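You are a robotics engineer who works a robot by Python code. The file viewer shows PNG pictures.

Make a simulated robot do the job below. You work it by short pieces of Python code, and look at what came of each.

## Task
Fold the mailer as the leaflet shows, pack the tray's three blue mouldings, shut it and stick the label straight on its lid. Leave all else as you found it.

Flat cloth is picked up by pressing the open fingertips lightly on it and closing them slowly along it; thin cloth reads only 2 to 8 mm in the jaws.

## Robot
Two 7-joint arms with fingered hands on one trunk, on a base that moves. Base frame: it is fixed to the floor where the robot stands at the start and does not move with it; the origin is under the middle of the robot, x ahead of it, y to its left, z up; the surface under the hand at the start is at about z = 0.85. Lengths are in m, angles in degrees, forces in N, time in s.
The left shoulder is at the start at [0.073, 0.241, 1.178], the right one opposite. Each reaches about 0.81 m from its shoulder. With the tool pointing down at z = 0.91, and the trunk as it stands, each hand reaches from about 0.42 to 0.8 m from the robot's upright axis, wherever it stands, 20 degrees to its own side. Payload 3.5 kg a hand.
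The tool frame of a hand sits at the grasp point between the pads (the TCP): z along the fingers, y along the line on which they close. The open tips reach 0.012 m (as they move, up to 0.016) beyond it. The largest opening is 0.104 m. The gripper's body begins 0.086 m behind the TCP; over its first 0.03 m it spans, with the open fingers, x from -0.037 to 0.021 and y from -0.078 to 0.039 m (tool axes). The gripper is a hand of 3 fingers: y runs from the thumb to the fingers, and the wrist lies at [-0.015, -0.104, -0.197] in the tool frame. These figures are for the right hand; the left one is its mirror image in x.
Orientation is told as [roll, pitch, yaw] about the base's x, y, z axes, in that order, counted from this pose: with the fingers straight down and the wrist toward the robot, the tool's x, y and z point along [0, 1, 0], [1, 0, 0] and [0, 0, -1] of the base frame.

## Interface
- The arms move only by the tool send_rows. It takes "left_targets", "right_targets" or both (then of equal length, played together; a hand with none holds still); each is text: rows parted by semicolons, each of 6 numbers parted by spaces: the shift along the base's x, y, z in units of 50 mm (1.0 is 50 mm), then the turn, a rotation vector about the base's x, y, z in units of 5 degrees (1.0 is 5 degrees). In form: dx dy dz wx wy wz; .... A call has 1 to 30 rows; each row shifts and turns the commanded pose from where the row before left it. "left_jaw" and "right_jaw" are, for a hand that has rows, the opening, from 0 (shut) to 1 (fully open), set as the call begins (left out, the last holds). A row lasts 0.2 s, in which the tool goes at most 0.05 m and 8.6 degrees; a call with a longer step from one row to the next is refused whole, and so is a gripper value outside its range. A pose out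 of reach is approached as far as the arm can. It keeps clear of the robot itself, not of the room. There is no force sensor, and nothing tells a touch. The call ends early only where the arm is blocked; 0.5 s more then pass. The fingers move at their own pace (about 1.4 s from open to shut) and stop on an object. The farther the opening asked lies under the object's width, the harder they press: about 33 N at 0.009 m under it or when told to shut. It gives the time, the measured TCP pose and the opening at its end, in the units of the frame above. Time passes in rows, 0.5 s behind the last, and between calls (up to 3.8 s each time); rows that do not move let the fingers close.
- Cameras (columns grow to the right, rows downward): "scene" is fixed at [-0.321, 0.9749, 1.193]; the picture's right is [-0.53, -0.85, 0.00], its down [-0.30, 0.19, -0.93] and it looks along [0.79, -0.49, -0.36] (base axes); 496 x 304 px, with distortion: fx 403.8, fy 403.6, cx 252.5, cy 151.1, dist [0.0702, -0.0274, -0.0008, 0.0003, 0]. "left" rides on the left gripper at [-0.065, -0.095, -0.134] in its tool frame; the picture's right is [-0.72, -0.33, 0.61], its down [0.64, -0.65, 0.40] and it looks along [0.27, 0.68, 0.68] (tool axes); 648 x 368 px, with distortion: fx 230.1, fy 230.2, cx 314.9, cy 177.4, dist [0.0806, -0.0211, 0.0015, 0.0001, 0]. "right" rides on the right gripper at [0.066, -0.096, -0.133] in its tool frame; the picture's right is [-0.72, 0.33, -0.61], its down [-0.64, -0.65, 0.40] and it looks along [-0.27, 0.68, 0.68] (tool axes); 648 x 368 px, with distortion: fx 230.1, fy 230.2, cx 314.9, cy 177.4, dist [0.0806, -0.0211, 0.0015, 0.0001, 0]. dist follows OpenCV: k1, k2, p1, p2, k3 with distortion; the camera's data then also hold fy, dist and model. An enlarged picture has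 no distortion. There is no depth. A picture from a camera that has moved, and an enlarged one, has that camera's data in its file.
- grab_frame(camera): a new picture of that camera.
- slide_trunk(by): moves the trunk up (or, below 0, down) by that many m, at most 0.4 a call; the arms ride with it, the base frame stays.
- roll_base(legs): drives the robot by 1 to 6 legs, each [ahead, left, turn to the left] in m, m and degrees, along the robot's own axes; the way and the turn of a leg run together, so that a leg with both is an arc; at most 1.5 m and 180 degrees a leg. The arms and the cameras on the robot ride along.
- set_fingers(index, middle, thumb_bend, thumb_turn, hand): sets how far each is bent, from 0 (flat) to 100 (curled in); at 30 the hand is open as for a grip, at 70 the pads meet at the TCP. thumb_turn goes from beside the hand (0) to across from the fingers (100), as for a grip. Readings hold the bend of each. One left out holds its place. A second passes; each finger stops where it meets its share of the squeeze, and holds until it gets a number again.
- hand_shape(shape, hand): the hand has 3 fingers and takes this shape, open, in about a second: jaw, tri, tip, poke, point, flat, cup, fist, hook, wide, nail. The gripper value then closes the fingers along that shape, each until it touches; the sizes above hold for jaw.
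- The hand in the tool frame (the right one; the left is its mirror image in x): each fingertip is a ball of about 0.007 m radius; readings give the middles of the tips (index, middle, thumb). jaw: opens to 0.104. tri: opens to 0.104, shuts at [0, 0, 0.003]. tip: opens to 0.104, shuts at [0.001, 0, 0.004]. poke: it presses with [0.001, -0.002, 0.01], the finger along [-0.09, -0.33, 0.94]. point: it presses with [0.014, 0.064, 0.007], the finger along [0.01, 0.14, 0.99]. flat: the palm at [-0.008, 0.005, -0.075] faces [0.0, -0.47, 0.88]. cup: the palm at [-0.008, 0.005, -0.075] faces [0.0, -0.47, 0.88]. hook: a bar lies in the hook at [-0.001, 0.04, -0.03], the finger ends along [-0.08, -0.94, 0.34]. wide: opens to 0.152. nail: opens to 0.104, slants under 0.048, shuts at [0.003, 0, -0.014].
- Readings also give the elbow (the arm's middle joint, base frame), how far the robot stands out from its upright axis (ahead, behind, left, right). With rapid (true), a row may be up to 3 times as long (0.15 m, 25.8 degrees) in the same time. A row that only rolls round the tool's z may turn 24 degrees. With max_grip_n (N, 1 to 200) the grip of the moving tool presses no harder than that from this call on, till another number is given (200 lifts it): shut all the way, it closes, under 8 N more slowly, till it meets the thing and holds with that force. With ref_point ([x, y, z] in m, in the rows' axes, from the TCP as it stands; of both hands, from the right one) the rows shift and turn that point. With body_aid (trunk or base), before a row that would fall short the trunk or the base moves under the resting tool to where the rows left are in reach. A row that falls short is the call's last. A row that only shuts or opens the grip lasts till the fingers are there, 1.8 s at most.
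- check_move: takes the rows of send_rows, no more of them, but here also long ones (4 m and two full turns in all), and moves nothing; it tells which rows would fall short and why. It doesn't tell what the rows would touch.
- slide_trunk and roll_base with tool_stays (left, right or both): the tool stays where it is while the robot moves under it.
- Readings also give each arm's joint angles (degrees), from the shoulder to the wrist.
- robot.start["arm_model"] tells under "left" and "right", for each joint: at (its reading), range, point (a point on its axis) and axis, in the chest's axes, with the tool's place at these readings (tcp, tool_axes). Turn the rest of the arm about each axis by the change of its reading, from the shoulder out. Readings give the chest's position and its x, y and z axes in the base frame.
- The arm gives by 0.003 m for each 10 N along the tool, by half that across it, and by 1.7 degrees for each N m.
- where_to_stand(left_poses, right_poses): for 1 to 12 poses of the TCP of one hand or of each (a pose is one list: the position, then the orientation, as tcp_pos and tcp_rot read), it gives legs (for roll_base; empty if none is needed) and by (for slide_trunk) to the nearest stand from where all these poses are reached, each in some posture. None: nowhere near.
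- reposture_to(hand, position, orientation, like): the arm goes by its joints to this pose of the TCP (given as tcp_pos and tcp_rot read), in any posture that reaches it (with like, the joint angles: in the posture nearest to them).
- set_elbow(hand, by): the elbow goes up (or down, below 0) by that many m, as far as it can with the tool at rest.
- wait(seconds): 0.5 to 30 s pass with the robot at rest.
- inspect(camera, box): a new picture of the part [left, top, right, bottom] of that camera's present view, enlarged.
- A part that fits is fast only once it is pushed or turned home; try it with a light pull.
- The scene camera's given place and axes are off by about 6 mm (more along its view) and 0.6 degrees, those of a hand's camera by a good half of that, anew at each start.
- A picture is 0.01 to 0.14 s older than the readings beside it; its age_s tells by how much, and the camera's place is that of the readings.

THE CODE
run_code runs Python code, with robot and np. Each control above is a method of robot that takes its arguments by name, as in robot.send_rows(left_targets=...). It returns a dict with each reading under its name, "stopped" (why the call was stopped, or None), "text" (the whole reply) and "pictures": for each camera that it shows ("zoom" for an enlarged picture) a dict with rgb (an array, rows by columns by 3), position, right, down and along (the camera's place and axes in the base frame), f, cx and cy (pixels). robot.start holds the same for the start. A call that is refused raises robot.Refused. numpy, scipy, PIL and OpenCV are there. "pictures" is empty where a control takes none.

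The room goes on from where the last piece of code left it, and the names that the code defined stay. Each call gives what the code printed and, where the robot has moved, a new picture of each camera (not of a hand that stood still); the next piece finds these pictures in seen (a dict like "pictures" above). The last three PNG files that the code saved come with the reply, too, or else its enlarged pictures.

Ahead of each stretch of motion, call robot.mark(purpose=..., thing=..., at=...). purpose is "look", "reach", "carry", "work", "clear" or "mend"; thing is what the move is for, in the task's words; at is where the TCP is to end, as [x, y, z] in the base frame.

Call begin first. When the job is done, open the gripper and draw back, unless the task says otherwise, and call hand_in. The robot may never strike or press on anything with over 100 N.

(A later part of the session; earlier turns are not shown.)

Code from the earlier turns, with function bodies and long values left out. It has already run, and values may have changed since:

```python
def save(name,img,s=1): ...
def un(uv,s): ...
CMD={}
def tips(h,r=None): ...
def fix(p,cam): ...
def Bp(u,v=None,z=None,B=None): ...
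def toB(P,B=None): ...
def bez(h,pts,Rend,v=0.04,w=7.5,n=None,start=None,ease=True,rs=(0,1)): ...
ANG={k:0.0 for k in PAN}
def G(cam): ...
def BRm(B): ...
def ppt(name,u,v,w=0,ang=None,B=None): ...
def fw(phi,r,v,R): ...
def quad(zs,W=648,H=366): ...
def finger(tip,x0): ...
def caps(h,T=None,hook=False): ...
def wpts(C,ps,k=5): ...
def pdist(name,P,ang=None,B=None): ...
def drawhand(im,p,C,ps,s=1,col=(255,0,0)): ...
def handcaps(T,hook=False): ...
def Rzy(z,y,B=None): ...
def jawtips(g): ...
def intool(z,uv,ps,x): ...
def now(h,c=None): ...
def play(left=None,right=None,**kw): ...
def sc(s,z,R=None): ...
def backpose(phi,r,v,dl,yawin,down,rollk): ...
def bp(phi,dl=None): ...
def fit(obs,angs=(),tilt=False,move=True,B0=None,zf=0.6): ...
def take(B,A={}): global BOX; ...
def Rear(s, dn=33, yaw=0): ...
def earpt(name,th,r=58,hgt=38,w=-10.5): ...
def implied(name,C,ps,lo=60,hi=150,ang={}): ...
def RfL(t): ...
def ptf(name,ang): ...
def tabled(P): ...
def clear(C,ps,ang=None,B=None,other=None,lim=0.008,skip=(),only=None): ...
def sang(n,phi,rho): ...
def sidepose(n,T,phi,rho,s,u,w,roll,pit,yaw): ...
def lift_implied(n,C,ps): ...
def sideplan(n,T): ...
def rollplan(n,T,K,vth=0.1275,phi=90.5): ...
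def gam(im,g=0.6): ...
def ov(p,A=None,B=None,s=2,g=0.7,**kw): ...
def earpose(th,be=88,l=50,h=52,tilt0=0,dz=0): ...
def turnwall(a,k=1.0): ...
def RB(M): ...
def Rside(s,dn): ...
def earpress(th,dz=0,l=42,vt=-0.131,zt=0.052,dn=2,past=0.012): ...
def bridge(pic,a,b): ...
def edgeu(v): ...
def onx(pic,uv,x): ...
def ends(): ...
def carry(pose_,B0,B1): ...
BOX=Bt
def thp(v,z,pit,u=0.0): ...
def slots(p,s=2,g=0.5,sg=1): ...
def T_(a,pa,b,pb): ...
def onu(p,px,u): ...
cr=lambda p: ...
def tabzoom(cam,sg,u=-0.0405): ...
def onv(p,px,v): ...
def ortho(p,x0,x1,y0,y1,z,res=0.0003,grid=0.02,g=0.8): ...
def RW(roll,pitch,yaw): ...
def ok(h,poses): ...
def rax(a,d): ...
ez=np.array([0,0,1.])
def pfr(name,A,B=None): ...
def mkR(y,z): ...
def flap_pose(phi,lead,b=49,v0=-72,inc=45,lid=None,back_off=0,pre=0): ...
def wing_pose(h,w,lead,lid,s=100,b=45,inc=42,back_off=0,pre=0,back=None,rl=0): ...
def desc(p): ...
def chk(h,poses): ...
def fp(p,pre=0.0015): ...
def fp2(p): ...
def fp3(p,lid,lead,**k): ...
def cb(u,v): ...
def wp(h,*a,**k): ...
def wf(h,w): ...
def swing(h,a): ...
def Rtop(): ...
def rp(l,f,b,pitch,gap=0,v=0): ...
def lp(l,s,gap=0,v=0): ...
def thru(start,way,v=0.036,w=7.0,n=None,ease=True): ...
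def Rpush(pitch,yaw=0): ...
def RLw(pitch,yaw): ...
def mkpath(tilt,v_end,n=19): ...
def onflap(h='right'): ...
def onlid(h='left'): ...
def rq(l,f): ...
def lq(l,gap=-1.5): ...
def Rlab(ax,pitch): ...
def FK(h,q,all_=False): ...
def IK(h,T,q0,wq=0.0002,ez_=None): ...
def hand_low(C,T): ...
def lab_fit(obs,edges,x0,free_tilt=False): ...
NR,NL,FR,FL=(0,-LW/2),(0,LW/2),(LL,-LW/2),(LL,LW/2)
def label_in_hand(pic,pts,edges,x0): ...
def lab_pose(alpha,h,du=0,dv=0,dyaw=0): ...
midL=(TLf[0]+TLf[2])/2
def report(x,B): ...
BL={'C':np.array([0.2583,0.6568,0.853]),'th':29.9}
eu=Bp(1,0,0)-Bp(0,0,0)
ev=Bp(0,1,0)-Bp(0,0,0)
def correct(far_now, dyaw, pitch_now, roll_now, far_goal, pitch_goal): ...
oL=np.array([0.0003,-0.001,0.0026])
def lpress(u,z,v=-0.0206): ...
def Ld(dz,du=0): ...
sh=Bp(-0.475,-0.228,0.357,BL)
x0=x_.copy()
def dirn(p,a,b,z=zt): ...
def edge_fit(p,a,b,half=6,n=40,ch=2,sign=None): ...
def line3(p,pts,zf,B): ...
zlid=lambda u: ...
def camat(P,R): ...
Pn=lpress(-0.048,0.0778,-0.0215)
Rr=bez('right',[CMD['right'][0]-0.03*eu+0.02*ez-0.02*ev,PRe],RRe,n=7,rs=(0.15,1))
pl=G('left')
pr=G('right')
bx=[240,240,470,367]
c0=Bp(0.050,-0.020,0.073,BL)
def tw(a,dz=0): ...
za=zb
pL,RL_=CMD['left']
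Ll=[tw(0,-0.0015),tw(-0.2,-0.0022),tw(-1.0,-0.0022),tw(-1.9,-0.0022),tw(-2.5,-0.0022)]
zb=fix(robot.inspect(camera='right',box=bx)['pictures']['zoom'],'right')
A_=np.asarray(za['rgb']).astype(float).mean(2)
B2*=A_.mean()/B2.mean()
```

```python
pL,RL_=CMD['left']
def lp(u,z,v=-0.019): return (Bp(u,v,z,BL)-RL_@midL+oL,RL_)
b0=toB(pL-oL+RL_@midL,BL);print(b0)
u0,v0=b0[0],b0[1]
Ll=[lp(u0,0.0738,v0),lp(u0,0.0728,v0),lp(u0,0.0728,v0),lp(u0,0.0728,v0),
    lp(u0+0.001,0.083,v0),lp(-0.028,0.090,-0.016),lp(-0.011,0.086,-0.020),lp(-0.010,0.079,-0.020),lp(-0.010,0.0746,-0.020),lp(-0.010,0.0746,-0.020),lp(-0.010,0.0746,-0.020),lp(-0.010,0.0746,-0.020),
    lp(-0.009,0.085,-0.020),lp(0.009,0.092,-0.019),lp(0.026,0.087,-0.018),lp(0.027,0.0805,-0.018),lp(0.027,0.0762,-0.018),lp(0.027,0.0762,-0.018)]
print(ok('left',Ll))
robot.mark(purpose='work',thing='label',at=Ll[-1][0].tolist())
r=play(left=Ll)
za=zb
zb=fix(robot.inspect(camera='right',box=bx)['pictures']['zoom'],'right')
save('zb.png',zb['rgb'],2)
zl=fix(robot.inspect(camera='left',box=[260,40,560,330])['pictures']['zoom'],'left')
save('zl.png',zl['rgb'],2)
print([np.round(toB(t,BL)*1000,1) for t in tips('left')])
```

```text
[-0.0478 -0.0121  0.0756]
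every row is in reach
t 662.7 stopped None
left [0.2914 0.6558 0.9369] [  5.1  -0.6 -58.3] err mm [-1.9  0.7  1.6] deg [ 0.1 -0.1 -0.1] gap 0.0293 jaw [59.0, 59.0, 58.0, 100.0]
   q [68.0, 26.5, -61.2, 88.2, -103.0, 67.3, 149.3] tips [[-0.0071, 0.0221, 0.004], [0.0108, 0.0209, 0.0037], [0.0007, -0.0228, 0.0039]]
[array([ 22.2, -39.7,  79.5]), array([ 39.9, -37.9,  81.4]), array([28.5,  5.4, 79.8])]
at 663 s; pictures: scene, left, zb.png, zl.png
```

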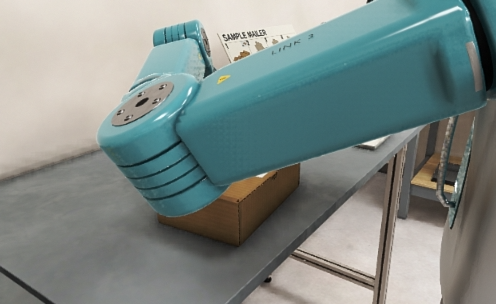

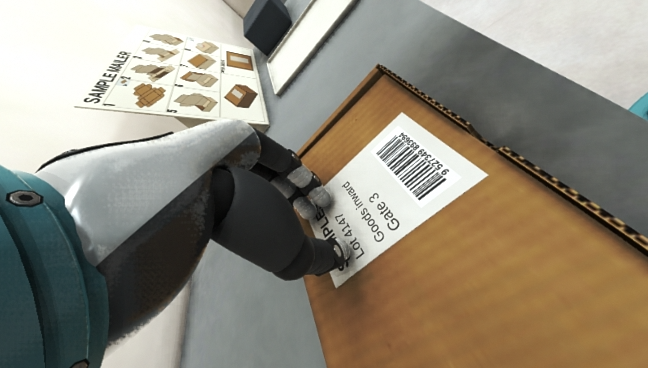

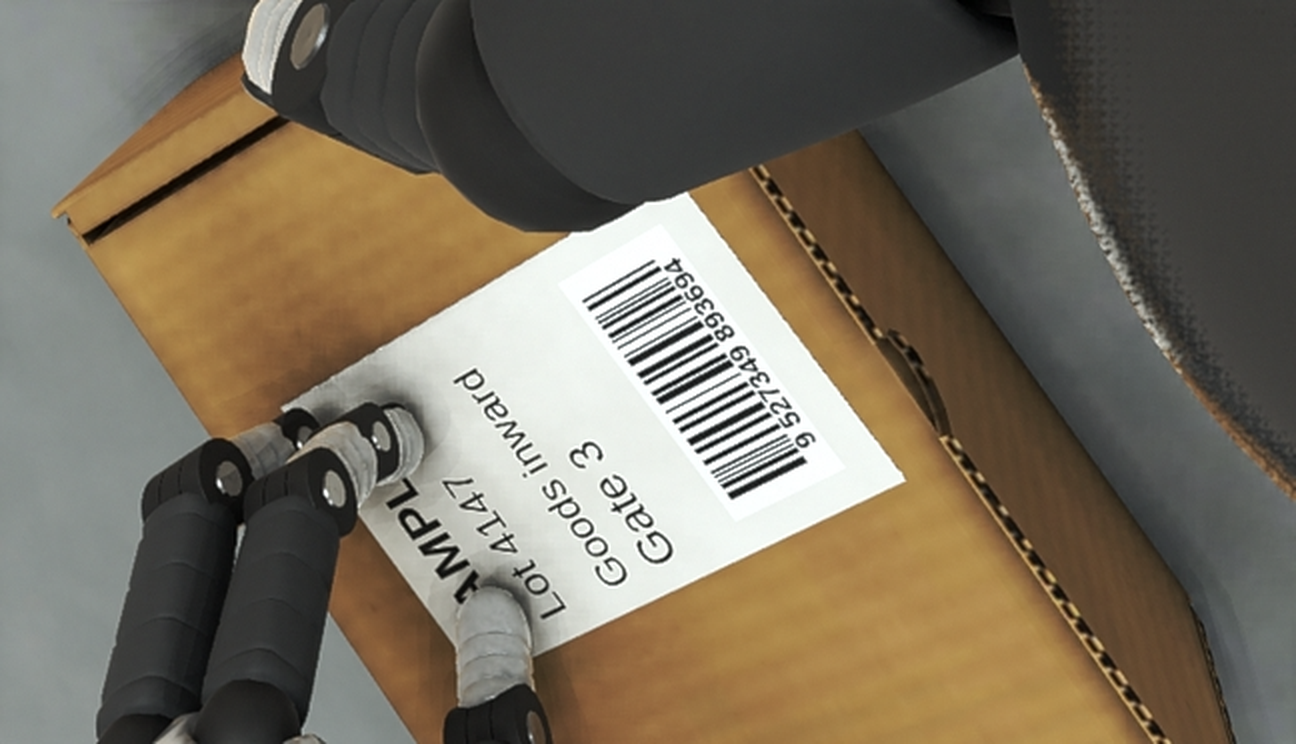

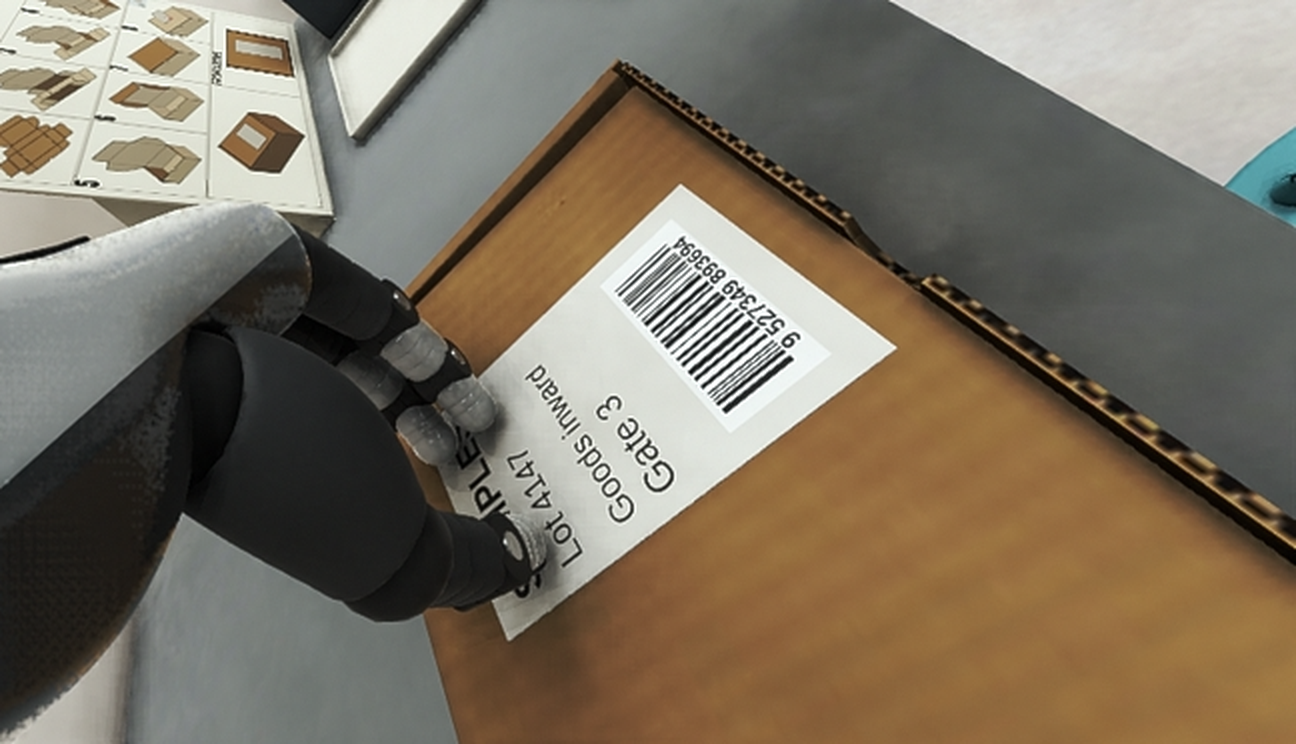

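```python
pL,RL_=CMD['left'];pR_,RR_=CMD['right']
PLe=pL+0.15*ez+0.06*ev-0.02*eu
Ll=[(pL+[0,0,0.012],RL_)];Ll+=bez('left',[pL+0.09*ez,PLe],RL_,n=7,start=Ll[0])
PRe=pR_-0.04*ev+0.02*ez+0.005*eu
Rr=bez('right',[PRe],RR_,n=8)
print(ok('left',Ll),ok('right',Rr),np.linalg.norm(PRe+RR_@np.array([-0.015,-0.104,-0.197])-sh))
print(clear(caps('right'),Rr[-1],ANG,BOX,lim=0.08),clear(caps('left'),Ll[-1],ANG,BOX,other=(caps('right'),Rr[-1]),lim=0.08))
if 'every row' in ok('left',Ll) and 'every row' in ok('right',Rr):
    robot.mark(purpose='clear',thing='mailer',at=PLe.tolist())
    r=play(left=Ll,right=Rr,left_jaw=1.0,right_jaw=1.0)
    pl=G('left');pr=G('right');ps=G('scene')
    save('pl.png',pl['rgb'],2);save('pr.png',pr['rgb'],2);save('ps.png',ps['rgb'],2)
```

```text
every row is in reach every row is in reach 0.2668210447938853
{} {}
t 664.7 stopped None
left [0.2447 0.7003 1.0818] [  5.1  -0.3 -58.4] err mm [-1.3  3.1 -3.5] deg [ 0.4  0.1 -0.2] gap 0.1036 jaw [30.0, 30.0, 30.0, 97.0]
   q [79.6, 35.7, -52.1, 99.3, -90.6, 82.6, 156.7] tips [[-0.0056, 0.0594, 0.0028], [0.0114, 0.0595, 0.0038], [0.0005, -0.06, 0.0022]]
right [0.2713 0.4556 1.0497] [  45.1   57.7 -103.7] err mm [-1.8  1.9  2.5] deg [ 0.  -0.2  0.7] gap 0.0985 jaw [30.0, 30.0, 34.0, 97.0]
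   q [113.6, 26.9, -106.0, 137.6, -113.8, 96.6, 90.1] tips [[0.0069, 0.0575, 0.0028], [-0.0114, 0.0592, 0.0042], [0.0004, -0.06, 0.0008]]
at 665 s; pictures: scene, right, left, pl.png, pr.png, ps.png
```

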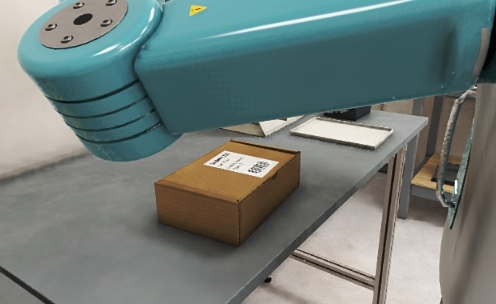

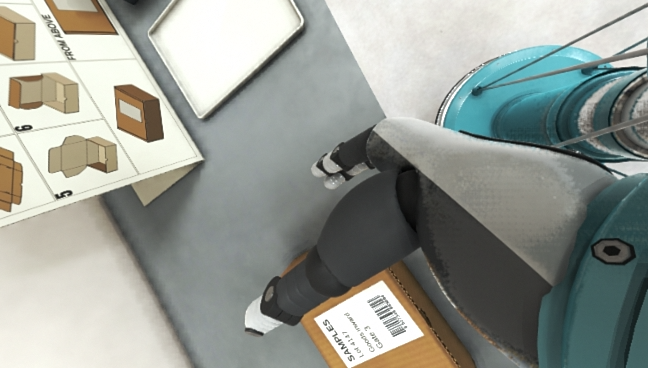

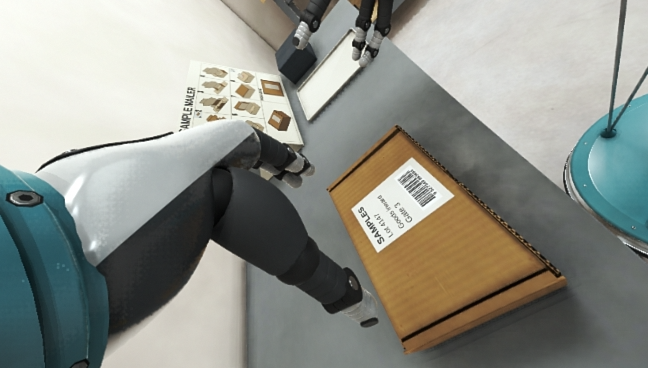

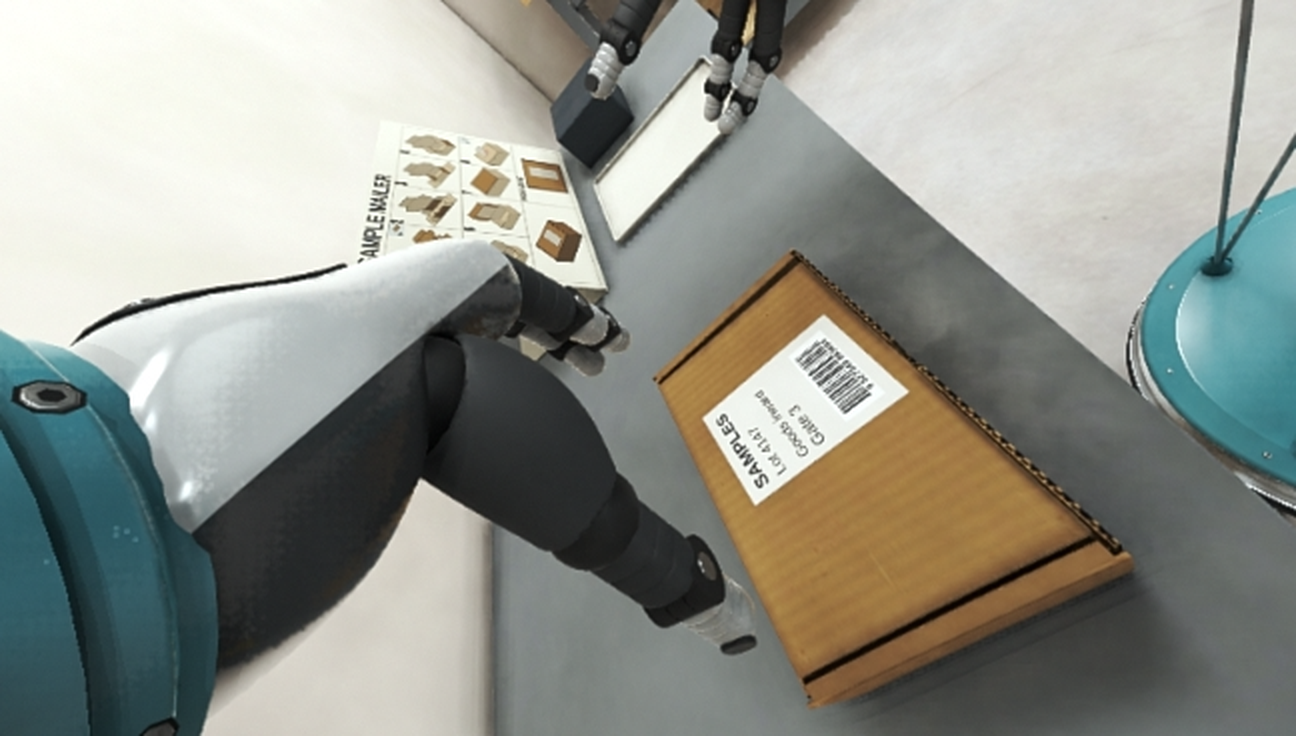

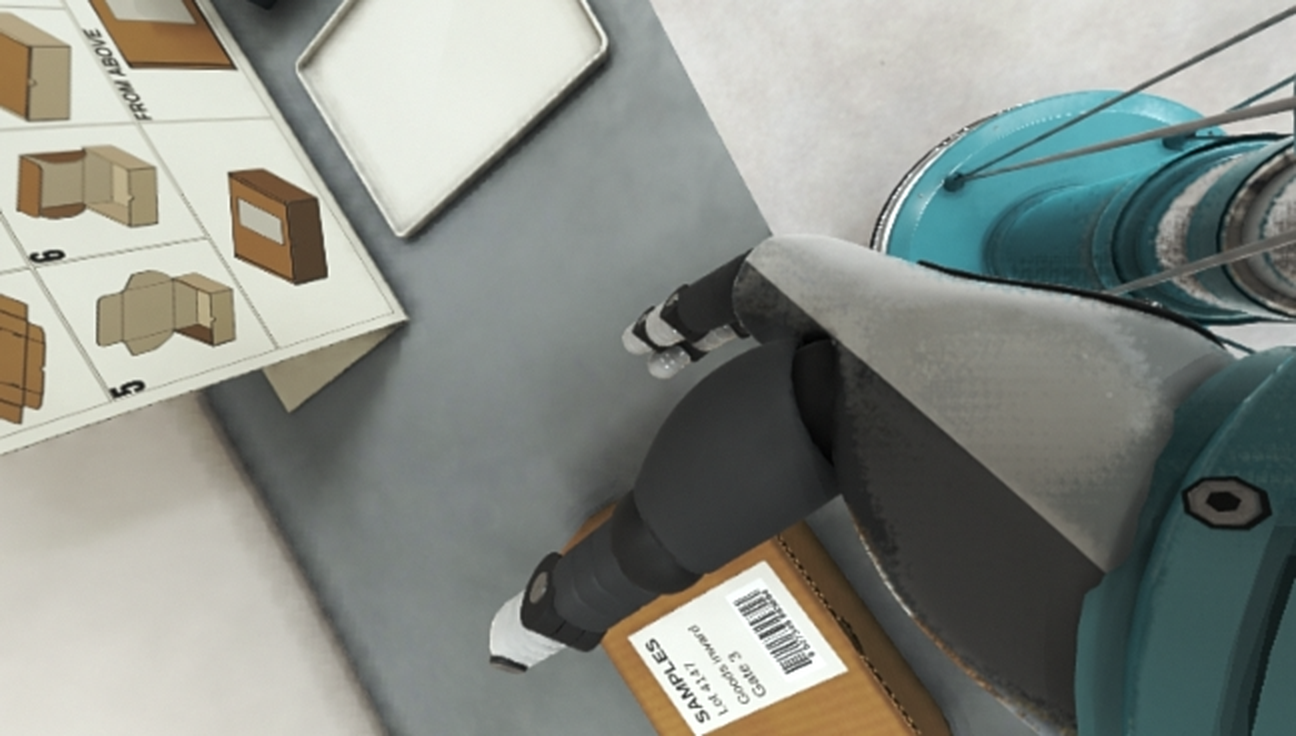

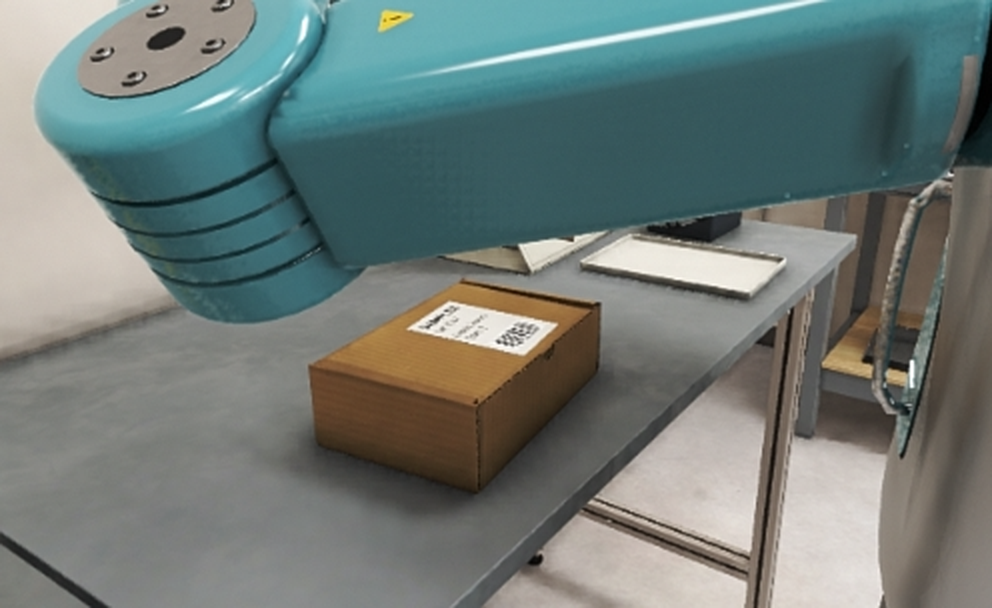

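```python
zl=fix(robot.inspect(camera='left',box=[310,110,590,365])['pictures']['zoom'],'left')
save('zl.png',gam(zl['rgb'],0.85),2)
zs=robot.inspect(camera='scene',box=[140,125,320,255])['pictures']['zoom']
save('zs.png',gam(zs['rgb'],0.75),2)
s0=np.asarray(robot.start['pictures']['scene']['rgb']);s1=np.asarray(G('scene')['rgb'])
save('cmp.png',np.vstack([s0[60:200,180:460],s1[60:200,180:460]]),4)
```

```text
at 665 s; pictures: zl.png, zs.png, cmp.png
```

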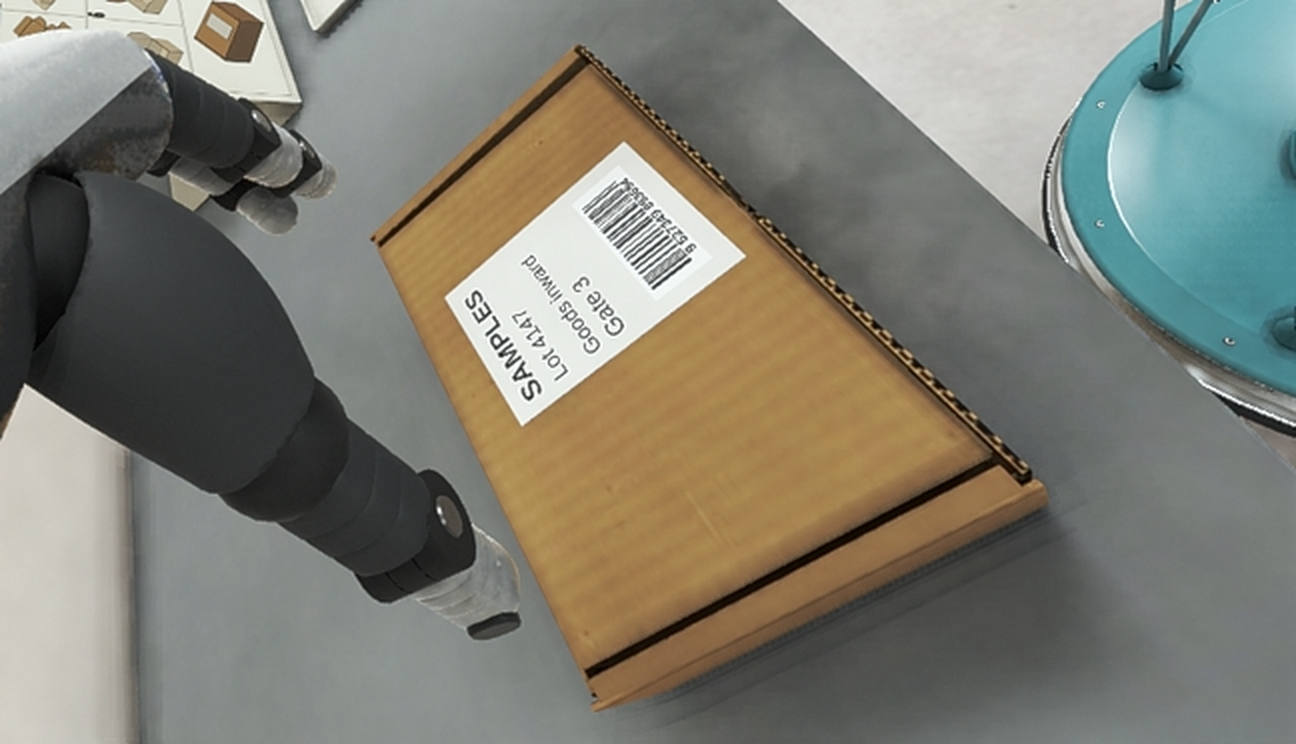

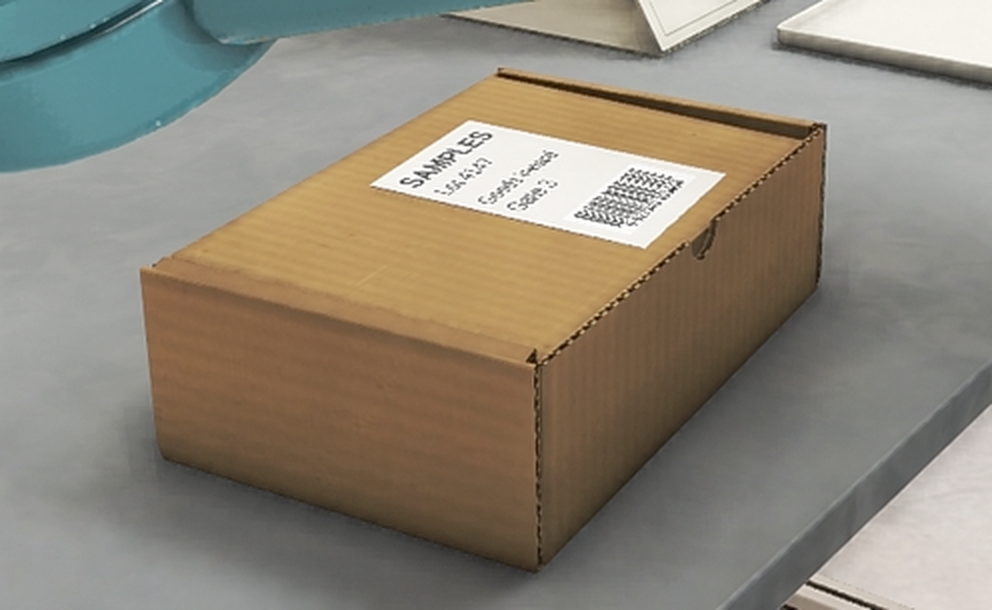

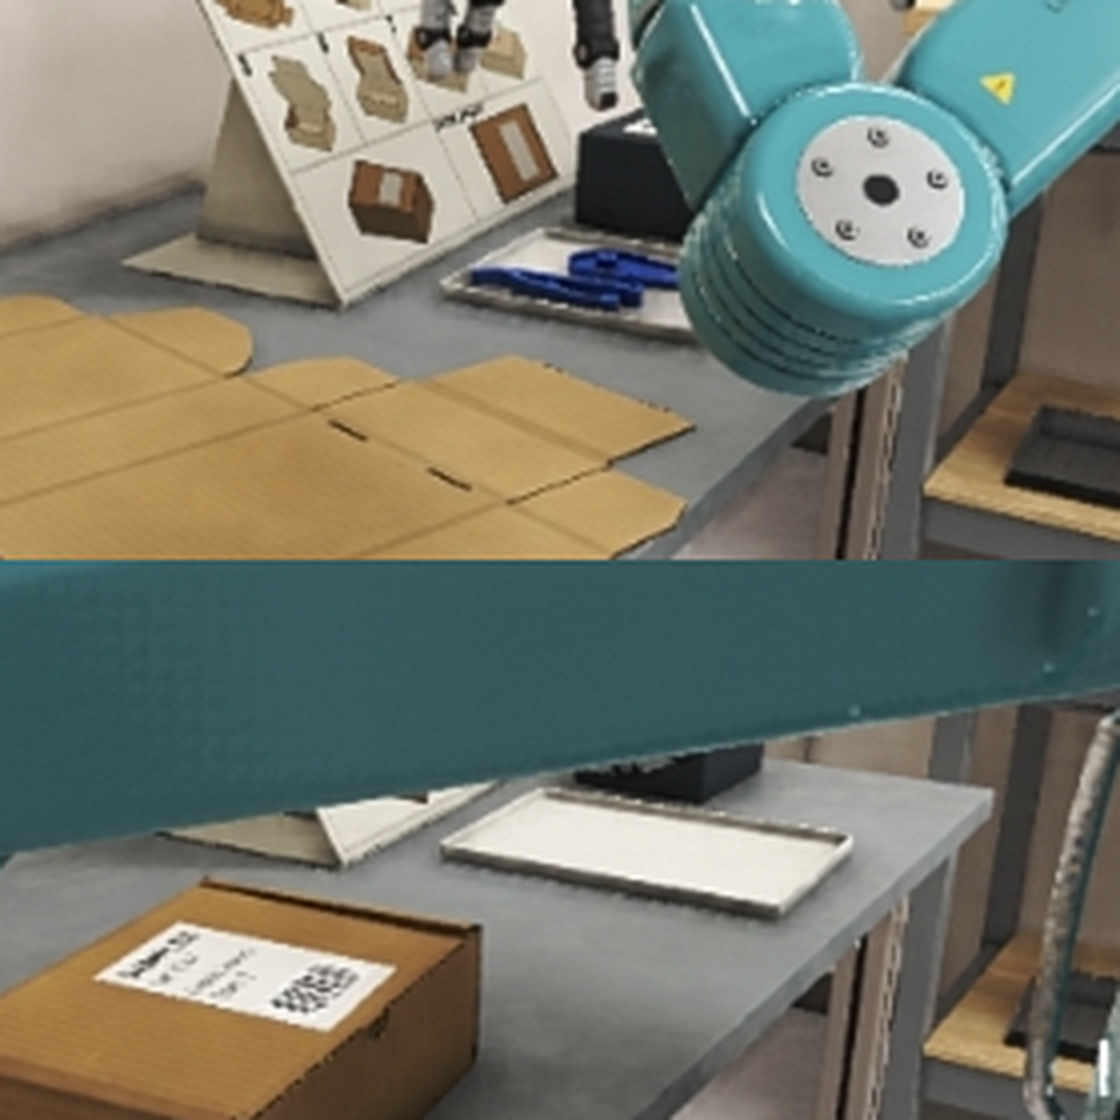

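```python
x_=lab_fit([(zl,un((746,256),2),NL),(zl,un((624,141),2),NR),(zl,un((523,427),2),FL),(zl,un((443,295),2),FR)],[],x0,free_tilt=True)
report(x_,BL)
print('label left',line3(zl,edge_fit(zl,un((738,262),2),un((531,421),2)),zlid,BL))
print('label far',line3(zl,edge_fit(zl,un((448,303),2),un((518,419),2)),zlid,BL))
print('lid back edge',line3(zl,edge_fit(zl,un((388,270),2),un((500,500),2),half=4),lambda u:0.0735,BL))
```

```text
res [ 0.4  0.3 -0.3 -0.2 -0.2 -0.6  0.1  0.6 -0.  -0. ] x [ 0.2143  0.6065  0.9205 32.3649 -2.3697 -1.6337]
  corners [[-61.6, -59.8, 68.6], [-64.8, 16.3, 66.4], [52.5, -54.9, 73.3], [49.3, 21.2, 71.2]] dyaw 2.46
label left (2.41, array([-61.2,  17.1,  69.2]), array([44.3, 21.4, 72.7]), 0.05)
label far (2.46, array([ 52.3, -50.2,  72.9]), array([49.3, 18.3, 72.8]), 0.05)
lid back edge (-0.15, array([ 74.8, -91.6,  73.5]), array([75.3, 42.1, 73.5]), 0.1)
at 665 s; pictures: none, as the robot has not moved
```

Request:
hand_in()

```text
Handed in.
```

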